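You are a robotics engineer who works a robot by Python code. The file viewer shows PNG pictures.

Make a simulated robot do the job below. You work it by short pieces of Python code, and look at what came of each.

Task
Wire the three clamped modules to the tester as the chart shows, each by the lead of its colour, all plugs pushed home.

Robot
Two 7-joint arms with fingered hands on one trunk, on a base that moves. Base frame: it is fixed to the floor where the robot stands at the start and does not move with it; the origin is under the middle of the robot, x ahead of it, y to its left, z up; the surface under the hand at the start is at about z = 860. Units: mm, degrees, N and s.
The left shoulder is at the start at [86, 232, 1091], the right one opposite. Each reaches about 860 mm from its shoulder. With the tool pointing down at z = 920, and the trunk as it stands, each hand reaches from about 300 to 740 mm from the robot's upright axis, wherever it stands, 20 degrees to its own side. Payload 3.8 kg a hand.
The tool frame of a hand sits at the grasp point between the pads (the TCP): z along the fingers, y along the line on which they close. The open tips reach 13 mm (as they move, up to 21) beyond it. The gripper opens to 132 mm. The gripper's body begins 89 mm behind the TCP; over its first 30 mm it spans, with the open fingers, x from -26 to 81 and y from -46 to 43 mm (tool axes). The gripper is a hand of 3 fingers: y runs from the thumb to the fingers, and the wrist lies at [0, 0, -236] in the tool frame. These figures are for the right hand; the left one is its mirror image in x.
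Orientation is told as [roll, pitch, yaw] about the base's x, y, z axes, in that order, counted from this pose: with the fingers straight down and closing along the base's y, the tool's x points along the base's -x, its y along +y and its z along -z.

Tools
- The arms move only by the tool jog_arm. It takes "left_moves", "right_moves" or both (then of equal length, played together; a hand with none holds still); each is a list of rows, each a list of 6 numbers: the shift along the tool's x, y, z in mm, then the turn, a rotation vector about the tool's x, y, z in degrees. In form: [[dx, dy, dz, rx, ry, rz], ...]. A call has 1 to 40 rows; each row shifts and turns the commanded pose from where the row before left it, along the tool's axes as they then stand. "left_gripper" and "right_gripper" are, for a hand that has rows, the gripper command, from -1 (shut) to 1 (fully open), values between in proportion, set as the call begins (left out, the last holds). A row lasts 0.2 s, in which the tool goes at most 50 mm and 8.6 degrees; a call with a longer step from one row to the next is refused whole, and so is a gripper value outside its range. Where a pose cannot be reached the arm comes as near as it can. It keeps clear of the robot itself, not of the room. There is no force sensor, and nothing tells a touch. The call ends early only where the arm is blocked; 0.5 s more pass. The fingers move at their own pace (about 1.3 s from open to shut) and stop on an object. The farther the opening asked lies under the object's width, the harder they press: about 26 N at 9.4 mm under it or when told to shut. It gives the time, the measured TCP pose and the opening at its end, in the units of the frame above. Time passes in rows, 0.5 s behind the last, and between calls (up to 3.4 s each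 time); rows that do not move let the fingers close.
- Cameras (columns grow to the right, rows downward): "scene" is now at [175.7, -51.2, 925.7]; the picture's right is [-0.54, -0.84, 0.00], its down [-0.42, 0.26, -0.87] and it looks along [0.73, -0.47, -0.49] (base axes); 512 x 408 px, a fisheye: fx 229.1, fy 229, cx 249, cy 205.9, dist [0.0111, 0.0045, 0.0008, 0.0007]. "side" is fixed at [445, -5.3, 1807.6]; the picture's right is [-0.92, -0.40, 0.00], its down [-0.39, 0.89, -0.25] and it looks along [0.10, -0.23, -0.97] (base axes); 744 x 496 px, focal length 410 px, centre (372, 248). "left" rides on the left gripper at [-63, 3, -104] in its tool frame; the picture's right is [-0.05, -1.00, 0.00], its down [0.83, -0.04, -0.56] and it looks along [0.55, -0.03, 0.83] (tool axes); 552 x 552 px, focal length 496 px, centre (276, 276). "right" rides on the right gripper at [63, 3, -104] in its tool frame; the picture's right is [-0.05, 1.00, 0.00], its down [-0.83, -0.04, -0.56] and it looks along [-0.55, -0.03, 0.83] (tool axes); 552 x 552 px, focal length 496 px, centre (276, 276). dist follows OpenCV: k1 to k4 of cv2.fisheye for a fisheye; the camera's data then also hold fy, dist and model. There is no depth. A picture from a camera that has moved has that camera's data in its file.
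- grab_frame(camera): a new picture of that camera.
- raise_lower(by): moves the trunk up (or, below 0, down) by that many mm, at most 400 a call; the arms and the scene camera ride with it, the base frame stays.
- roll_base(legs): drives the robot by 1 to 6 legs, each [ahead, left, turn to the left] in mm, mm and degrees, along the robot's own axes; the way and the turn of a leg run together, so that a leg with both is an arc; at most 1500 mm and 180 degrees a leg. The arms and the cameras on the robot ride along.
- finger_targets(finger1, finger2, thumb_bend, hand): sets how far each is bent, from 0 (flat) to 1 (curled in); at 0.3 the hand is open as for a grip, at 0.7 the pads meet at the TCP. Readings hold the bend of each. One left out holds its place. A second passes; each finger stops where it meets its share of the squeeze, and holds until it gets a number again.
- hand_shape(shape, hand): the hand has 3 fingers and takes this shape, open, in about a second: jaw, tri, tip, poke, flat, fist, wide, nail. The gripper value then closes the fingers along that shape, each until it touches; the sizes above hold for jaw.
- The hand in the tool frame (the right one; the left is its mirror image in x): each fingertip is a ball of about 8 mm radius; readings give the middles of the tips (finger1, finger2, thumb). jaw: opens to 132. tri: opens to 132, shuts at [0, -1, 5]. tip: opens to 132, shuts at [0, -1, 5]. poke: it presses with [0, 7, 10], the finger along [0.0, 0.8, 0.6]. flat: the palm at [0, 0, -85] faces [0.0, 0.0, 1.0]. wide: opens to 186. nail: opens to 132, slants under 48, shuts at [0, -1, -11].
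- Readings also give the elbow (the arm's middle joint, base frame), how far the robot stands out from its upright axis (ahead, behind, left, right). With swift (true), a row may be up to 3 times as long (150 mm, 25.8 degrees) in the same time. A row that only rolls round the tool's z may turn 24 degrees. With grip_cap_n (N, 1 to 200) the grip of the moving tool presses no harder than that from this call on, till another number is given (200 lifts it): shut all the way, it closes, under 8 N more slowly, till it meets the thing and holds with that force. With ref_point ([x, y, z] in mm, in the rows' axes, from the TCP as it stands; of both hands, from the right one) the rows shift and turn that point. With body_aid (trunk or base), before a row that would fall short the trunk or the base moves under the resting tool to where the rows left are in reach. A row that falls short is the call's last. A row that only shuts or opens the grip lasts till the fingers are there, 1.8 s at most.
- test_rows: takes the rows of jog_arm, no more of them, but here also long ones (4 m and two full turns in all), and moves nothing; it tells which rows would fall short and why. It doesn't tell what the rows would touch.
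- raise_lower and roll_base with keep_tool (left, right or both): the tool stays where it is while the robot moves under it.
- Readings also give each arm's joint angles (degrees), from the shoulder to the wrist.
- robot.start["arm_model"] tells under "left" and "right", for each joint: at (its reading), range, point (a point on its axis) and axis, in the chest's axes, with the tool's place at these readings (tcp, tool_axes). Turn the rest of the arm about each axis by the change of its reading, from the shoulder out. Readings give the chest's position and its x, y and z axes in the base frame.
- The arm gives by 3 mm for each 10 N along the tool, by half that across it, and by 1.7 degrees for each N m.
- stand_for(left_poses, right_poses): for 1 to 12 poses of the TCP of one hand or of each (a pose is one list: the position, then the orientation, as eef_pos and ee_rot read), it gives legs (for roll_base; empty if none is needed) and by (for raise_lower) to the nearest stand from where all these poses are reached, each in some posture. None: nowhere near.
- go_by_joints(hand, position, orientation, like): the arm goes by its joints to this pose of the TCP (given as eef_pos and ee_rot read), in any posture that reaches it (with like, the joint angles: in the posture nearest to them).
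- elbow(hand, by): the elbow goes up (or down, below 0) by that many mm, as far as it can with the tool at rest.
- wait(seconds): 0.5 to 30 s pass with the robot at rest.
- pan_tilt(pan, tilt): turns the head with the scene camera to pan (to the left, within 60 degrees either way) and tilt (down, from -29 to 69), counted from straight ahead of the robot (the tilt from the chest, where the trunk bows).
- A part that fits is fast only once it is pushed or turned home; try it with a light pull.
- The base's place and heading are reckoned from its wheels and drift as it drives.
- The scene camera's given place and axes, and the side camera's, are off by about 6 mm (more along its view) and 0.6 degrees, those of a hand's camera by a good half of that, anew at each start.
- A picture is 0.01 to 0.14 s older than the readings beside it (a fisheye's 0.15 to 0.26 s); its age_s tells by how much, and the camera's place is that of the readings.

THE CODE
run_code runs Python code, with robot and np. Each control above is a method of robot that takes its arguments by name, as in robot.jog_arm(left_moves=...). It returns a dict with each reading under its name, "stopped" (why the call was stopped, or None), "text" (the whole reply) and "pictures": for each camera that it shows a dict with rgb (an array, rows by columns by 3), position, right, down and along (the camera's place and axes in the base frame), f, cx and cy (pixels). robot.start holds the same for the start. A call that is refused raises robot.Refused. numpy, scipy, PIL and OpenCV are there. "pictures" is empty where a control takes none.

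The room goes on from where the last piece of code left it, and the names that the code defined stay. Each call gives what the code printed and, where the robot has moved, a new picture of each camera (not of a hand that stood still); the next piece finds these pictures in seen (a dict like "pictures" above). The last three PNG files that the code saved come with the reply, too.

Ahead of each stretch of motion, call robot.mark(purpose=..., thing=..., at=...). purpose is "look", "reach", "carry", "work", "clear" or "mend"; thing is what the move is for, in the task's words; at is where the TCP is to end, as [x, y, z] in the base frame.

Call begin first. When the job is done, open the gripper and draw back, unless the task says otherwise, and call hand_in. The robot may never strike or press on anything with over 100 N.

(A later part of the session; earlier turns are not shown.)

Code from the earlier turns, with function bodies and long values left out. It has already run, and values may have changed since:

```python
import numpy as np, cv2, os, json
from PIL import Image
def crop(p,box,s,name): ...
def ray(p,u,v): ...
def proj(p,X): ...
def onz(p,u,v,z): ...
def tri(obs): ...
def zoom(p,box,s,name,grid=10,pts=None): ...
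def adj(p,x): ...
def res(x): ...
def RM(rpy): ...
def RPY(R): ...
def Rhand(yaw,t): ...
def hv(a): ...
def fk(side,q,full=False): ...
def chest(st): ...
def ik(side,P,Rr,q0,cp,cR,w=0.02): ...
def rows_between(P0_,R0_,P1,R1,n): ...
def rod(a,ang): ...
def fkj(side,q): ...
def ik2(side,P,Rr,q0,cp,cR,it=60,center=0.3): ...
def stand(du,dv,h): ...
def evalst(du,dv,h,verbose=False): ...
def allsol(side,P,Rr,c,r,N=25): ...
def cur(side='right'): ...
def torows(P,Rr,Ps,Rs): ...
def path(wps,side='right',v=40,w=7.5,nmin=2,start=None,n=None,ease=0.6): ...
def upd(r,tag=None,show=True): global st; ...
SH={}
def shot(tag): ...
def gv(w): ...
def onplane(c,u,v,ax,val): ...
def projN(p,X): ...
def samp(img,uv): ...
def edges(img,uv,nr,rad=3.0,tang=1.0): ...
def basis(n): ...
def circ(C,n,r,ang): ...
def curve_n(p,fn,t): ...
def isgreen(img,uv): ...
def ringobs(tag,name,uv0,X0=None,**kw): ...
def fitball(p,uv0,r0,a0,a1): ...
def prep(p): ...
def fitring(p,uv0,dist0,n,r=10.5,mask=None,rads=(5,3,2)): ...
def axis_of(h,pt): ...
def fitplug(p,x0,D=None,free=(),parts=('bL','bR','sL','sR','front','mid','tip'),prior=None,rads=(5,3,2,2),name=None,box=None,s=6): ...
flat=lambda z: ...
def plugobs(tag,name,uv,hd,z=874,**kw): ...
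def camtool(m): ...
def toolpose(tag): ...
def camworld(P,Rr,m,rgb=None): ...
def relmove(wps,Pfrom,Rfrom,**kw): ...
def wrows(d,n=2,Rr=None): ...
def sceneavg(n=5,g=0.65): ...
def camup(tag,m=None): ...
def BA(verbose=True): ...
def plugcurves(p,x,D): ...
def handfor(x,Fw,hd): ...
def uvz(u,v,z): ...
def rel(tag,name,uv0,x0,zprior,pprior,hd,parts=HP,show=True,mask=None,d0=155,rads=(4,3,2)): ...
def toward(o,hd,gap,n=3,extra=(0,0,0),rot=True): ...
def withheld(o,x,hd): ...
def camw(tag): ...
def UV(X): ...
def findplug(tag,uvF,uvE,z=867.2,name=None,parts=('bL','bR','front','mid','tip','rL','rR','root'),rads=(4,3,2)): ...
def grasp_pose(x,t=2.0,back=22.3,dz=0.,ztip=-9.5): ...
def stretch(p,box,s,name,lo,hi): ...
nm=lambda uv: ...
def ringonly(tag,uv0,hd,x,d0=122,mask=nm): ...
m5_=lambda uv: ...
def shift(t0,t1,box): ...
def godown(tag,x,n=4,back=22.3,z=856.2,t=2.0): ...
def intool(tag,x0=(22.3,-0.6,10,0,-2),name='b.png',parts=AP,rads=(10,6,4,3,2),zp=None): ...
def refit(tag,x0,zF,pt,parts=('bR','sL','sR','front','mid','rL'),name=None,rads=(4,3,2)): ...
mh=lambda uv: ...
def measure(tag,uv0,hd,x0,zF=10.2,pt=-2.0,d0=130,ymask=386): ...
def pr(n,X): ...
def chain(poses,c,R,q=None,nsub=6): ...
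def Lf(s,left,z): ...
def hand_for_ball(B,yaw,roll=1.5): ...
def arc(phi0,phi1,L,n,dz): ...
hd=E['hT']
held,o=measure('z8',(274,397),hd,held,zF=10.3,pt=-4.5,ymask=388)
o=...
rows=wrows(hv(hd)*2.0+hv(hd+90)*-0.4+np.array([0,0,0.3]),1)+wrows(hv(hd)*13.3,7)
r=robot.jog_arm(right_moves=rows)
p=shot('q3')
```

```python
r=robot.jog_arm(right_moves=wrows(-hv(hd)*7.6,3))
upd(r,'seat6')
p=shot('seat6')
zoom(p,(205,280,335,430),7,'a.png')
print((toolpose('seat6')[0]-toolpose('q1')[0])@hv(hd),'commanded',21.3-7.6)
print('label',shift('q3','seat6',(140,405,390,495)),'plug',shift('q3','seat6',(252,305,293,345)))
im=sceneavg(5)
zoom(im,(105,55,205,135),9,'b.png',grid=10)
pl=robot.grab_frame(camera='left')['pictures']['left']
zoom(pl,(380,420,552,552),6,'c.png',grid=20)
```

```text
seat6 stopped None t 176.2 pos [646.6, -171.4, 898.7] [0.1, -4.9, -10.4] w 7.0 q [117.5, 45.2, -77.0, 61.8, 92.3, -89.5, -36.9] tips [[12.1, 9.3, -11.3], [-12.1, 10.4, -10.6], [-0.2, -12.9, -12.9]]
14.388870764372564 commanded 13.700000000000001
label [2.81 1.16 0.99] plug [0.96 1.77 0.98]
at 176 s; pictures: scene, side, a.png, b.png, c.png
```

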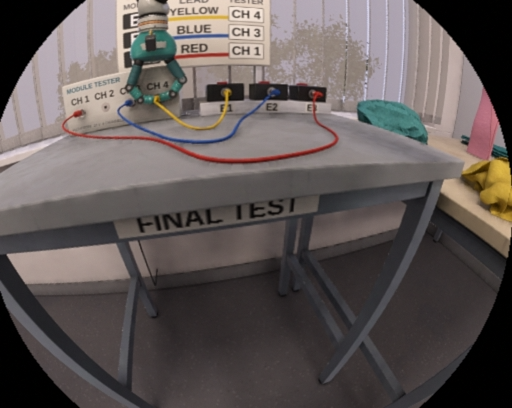

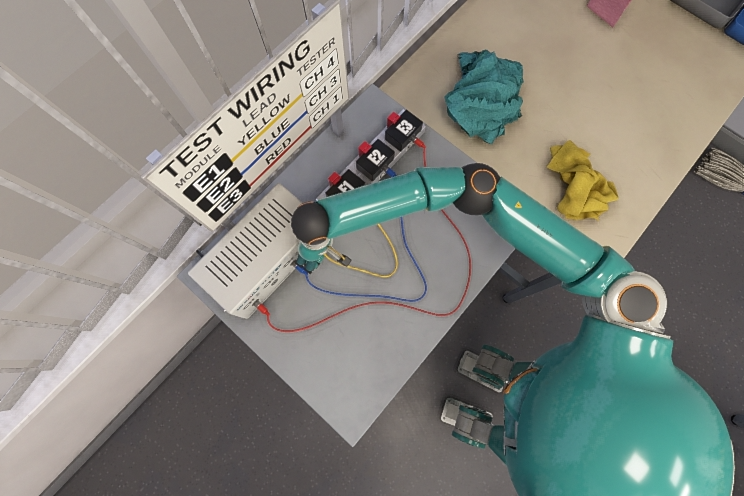

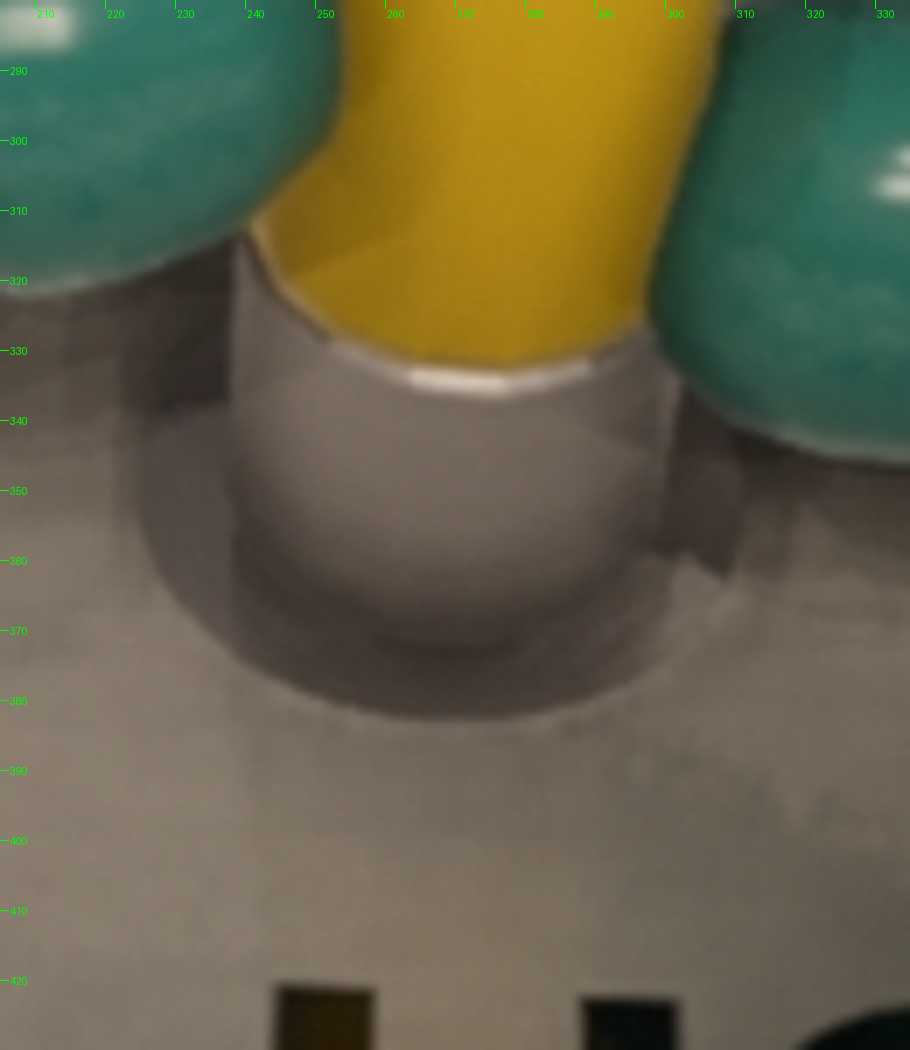

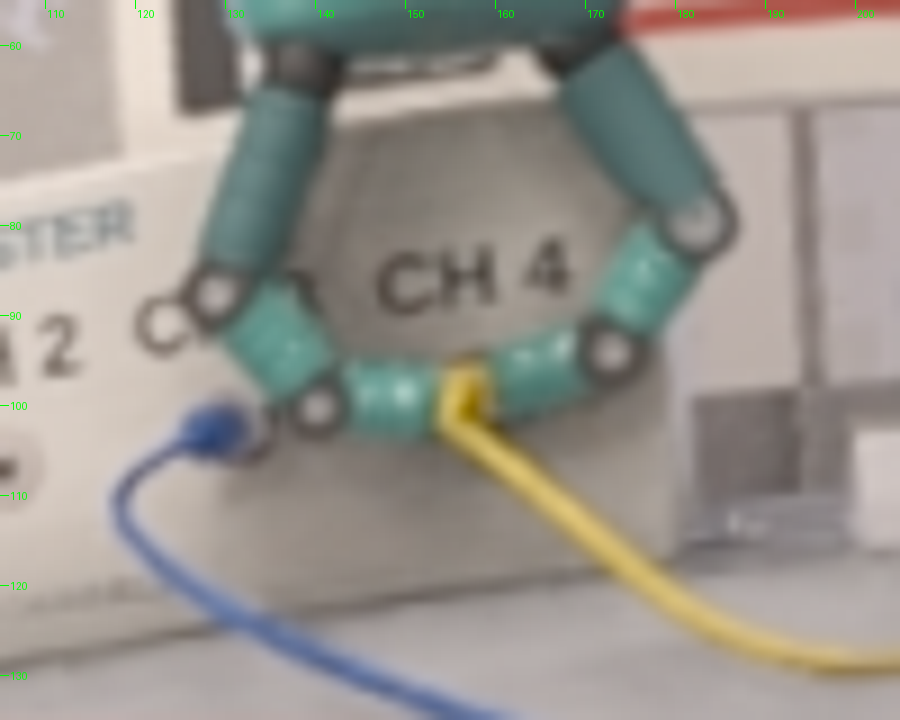

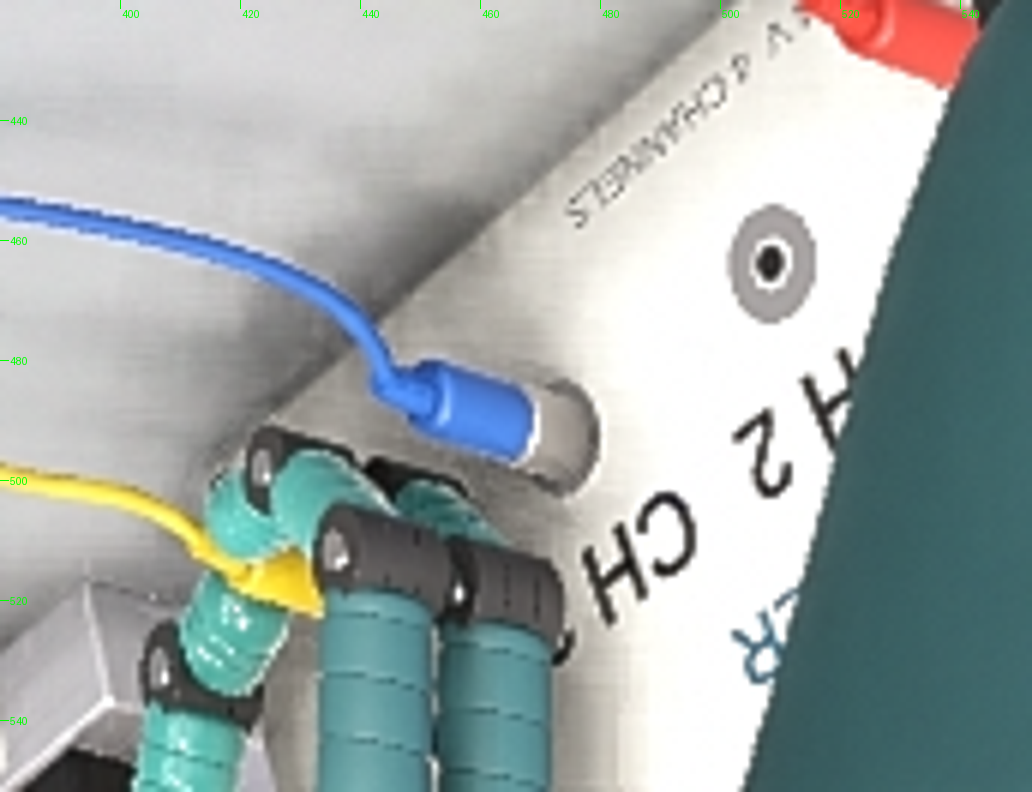

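```python
goal=uvz(490,-175,1010)
robot.mark(purpose='clear',thing='yellow plug in CH4; draw the hand back',at=[float(v) for v in goal])
r=robot.jog_arm(right_moves=[[0]*6],right_gripper=gv(22)); upd(r,'o9')
p=shot('o9')
Pc_,Rc_=cur(); rr=RPY(Rc_)
wps=[list(Pc_+np.array([0,0,22.]))+list(rr), list(Pc_-hv(hd)*16+np.array([0,0,40.]))+[0,-4,rr[2]-1], list(uvz(615,15,960))+[0,-3,-12.5], list(goal)+[0,0,-17.7]]
rows=relmove(wps,Pc_,Rc_,v=32,w=7)
print(len(rows)); print(np.round(rows,1))
t=robot.test_rows(right_moves=rows); print(t['text'][:200])
```

```text
o9 stopped None t 177.5 pos [646.4, -171.2, 897.3] [0.0, -4.8, -10.5] w 22.6 q [117.4, 45.1, -76.9, 61.5, 92.4, -89.5, -37.2] tips [[12.2, 19.1, -11.2], [-11.7, 18.7, -11.2], [0.2, -21.0, -11.3]]
11
[[ -1.6   0.  -18.7   0.    0.    0. ]
 [ 14.4   1.9 -22.8   0.1   0.8   1. ]
 [ 26.2  -9.4 -19.3   0.    0.7   0.7]
 [ 25.1 -12.9 -12.9   0.    0.6   0.7]
 [ 23.2 -16.7 -11.6   0.    0.5   0.7]
 [ 21.7 -20.9 -10.5   0.    0.5   0.7]
 [ 20.  -24.8  -9.1   0.    0.5   0.7]
 [ 18.  -28.7  -7.3   0.    0.4   0.7]
 [ 15.9 -32.3  -5.2   0.    0.4   0.8]
 [ 11.7 -30.2  -2.4   0.    0.2   0.6]
 [  6.5 -20.9  -0.5   0.    0.1   0.4]]
every row is in reach
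right fingertips at the last pose, as now bent (base frame): [[409.0, -293.0, 1021.0], [432.0, -301.0, 1021.0], [408.0, -335.0, 1021.0]]
at 177 s; pictures: scene, right, side, k_o9.png
```

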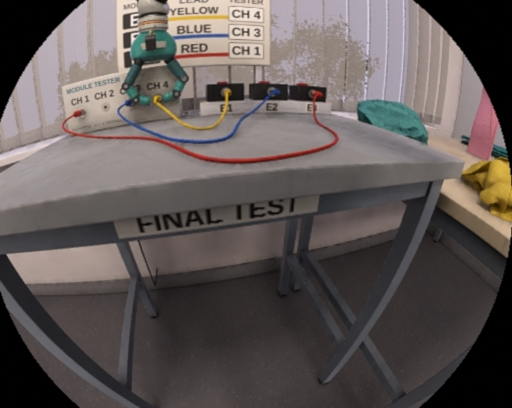

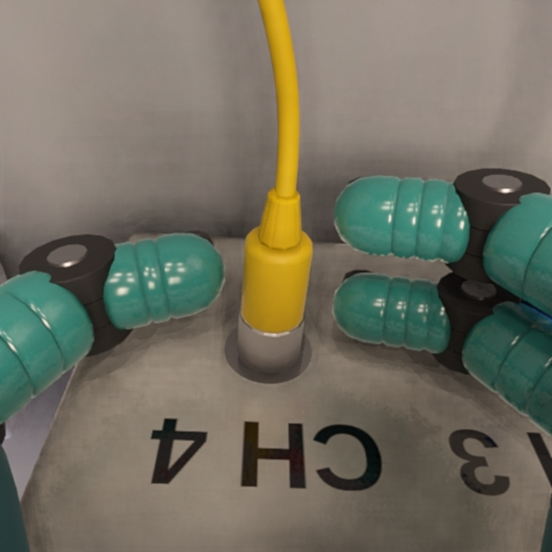

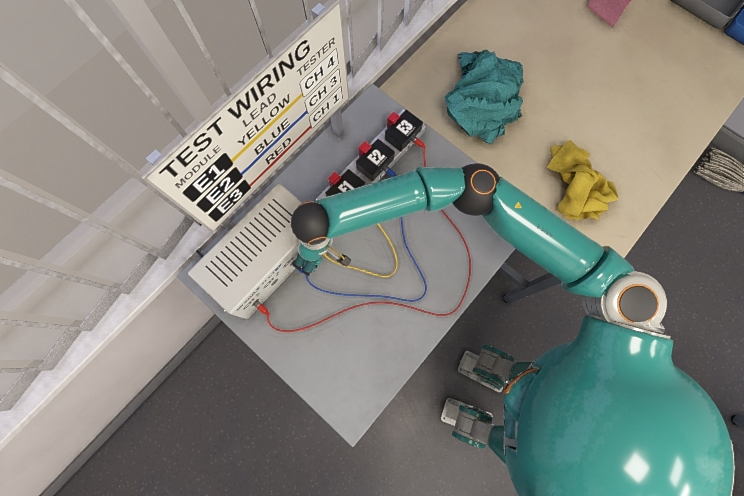

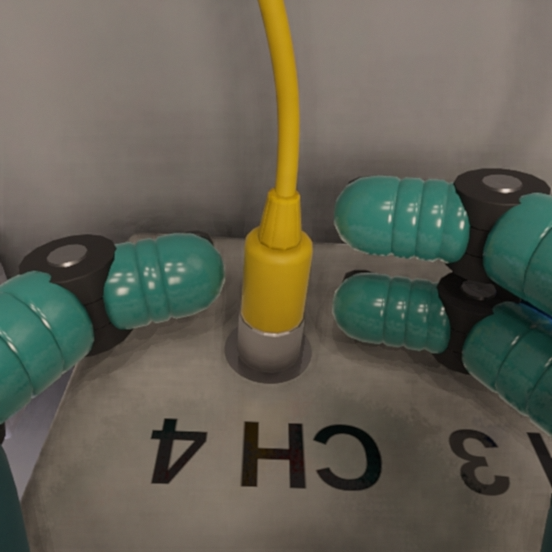

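```python
r=robot.jog_arm(right_moves=rows[:3]); upd(r,'e1')
p=shot('e1')
r=robot.jog_arm(right_moves=rows[3:],right_gripper=1); upd(r,'e2')
p=shot('e2')
```

```text
e1 stopped None t 179.1 pos [601.3, -168.4, 954.5] [-0.1, -3.4, -12.2] w 22.6 q [121.9, 50.9, -75.3, 72.6, 96.9, -95.5, -28.5] tips [[12.2, 19.1, -11.2], [-11.7, 18.7, -11.2], [0.2, -21.0, -11.3]]
e2 stopped None t 181.2 pos [414.0, -316.9, 1011.6] [0.0, 0.3, -17.8] w 131.0 q [120.5, 91.6, -67.1, 116.0, 113.7, -101.4, -16.6] tips [[12.2, 73.7, 5.4], [-11.8, 74.7, 5.2], [-0.2, -74.0, 4.7]]
at 181 s; pictures: scene, right, side, k_e1.png, k_e2.png
```

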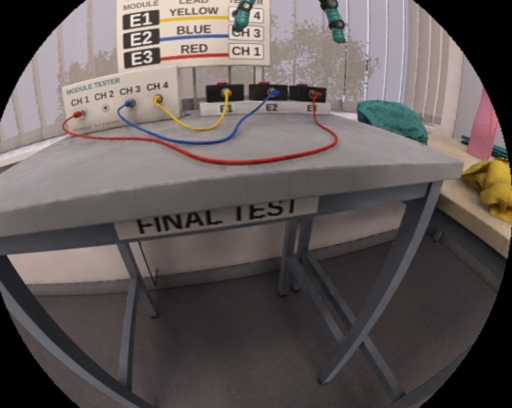

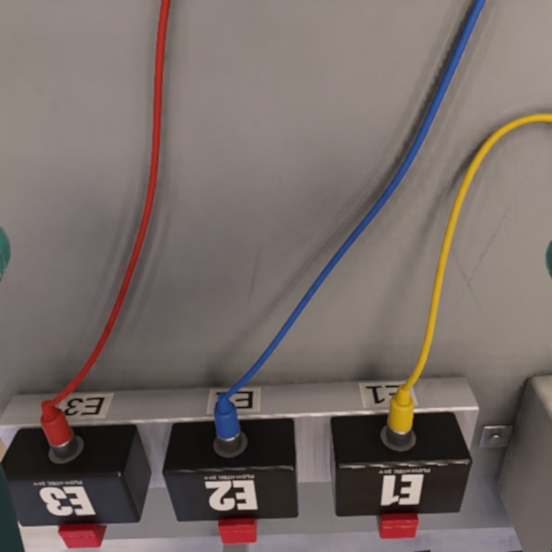

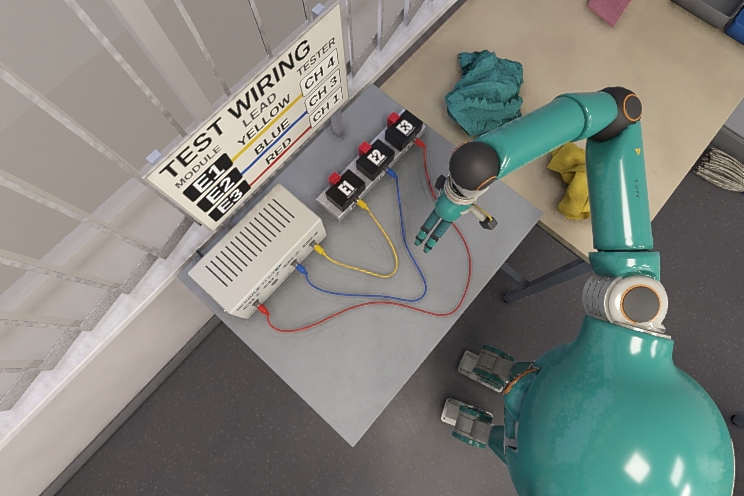

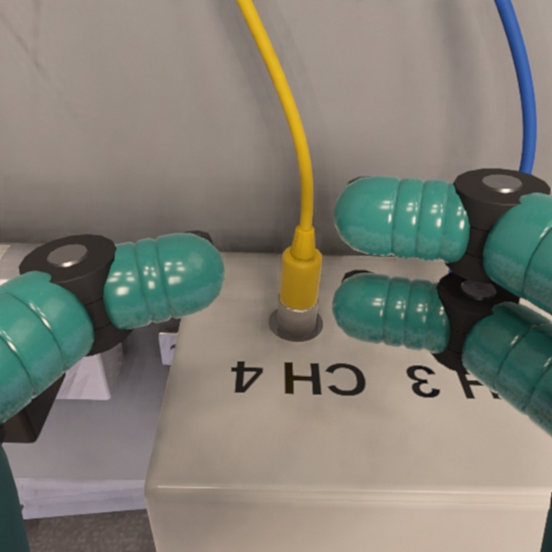

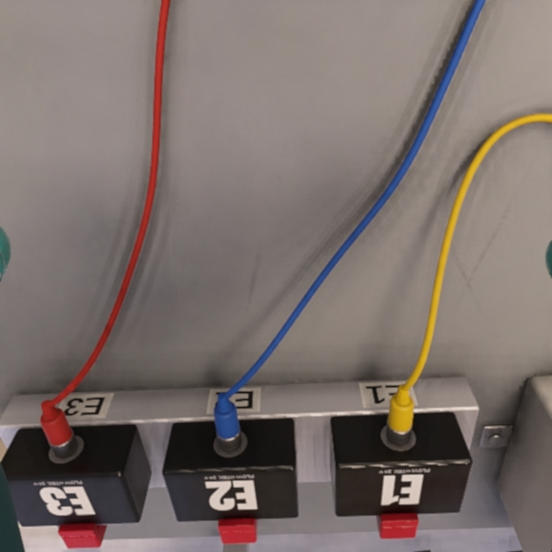

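```python
pr_=SH['e2']['p']
def crp(p,box,s): return Image.fromarray(np.asarray(p['rgb']).astype(np.uint8)).crop(box).resize(((box[2]-box[0])*s,(box[3]-box[1])*s),Image.BICUBIC)
W_=Image.new('RGB',(3*420,540))
for i,b in enumerate([(28,385,98,475),(195,380,265,470),(365,375,435,465)]): W_.paste(crp(pr_,b,6),(i*420,0))
W_.save('a.png')
pl=robot.grab_frame(camera='left')['pictures']['left']
zoom(pl,(400,390,552,552),6,'b.png',grid=40)
ps=robot.grab_frame(camera='side')['pictures']['side']
crp(ps,(135,0,495,345),3).save('c.png')
```

```text
at 181 s; pictures: a.png, b.png, c.png
```

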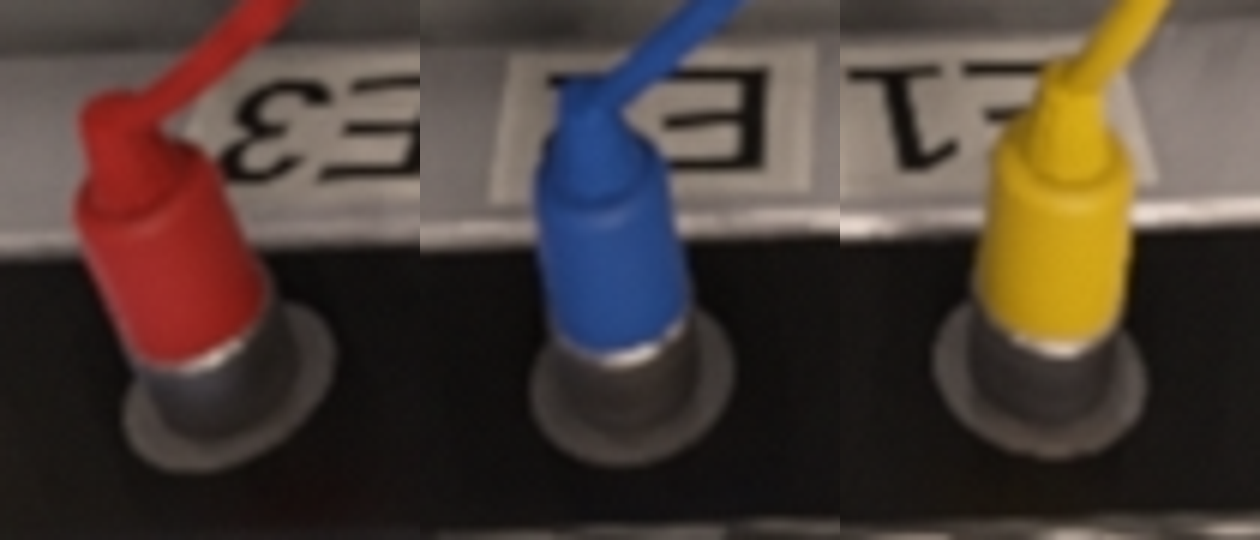

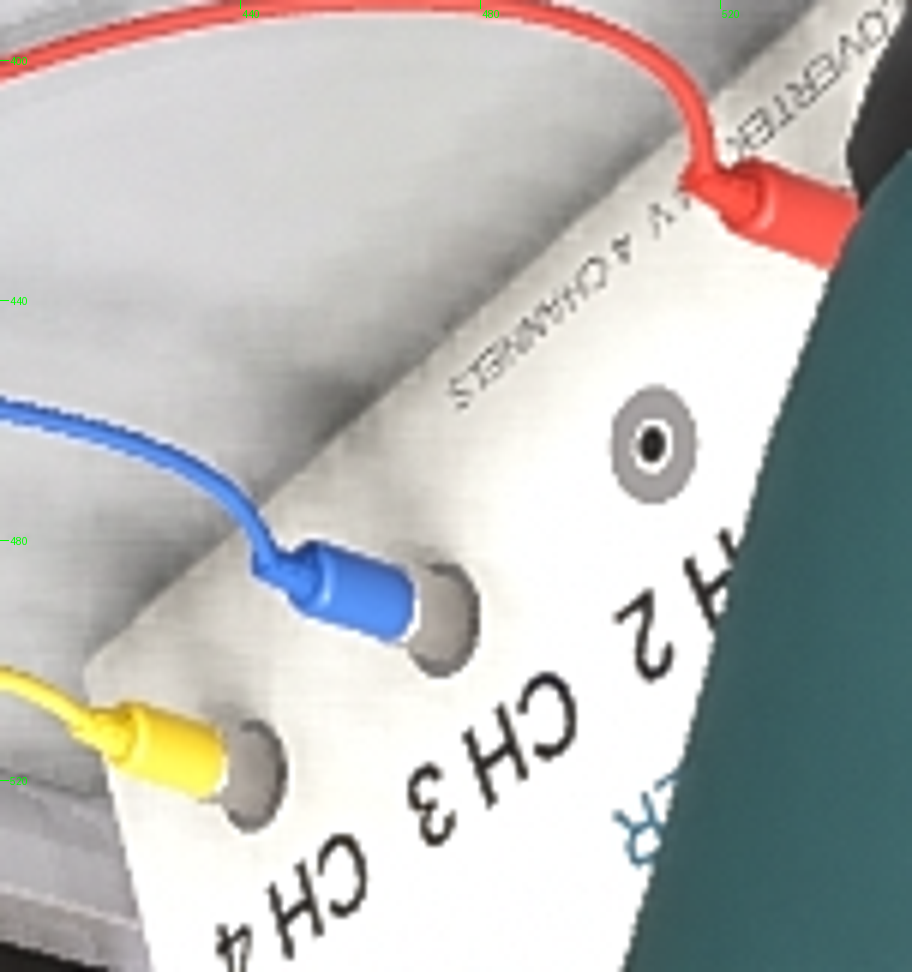

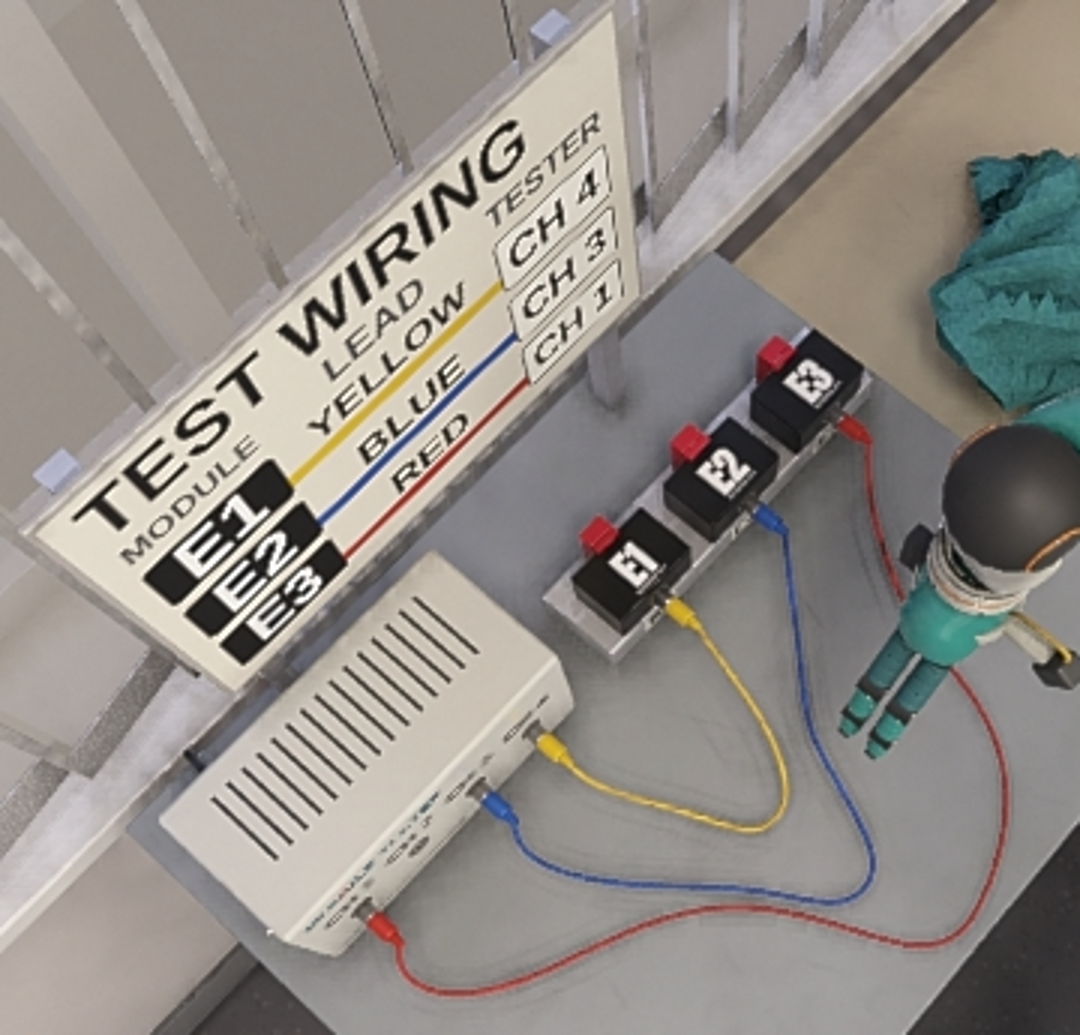

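Request:
hand_in()

```text
Handed in.
```

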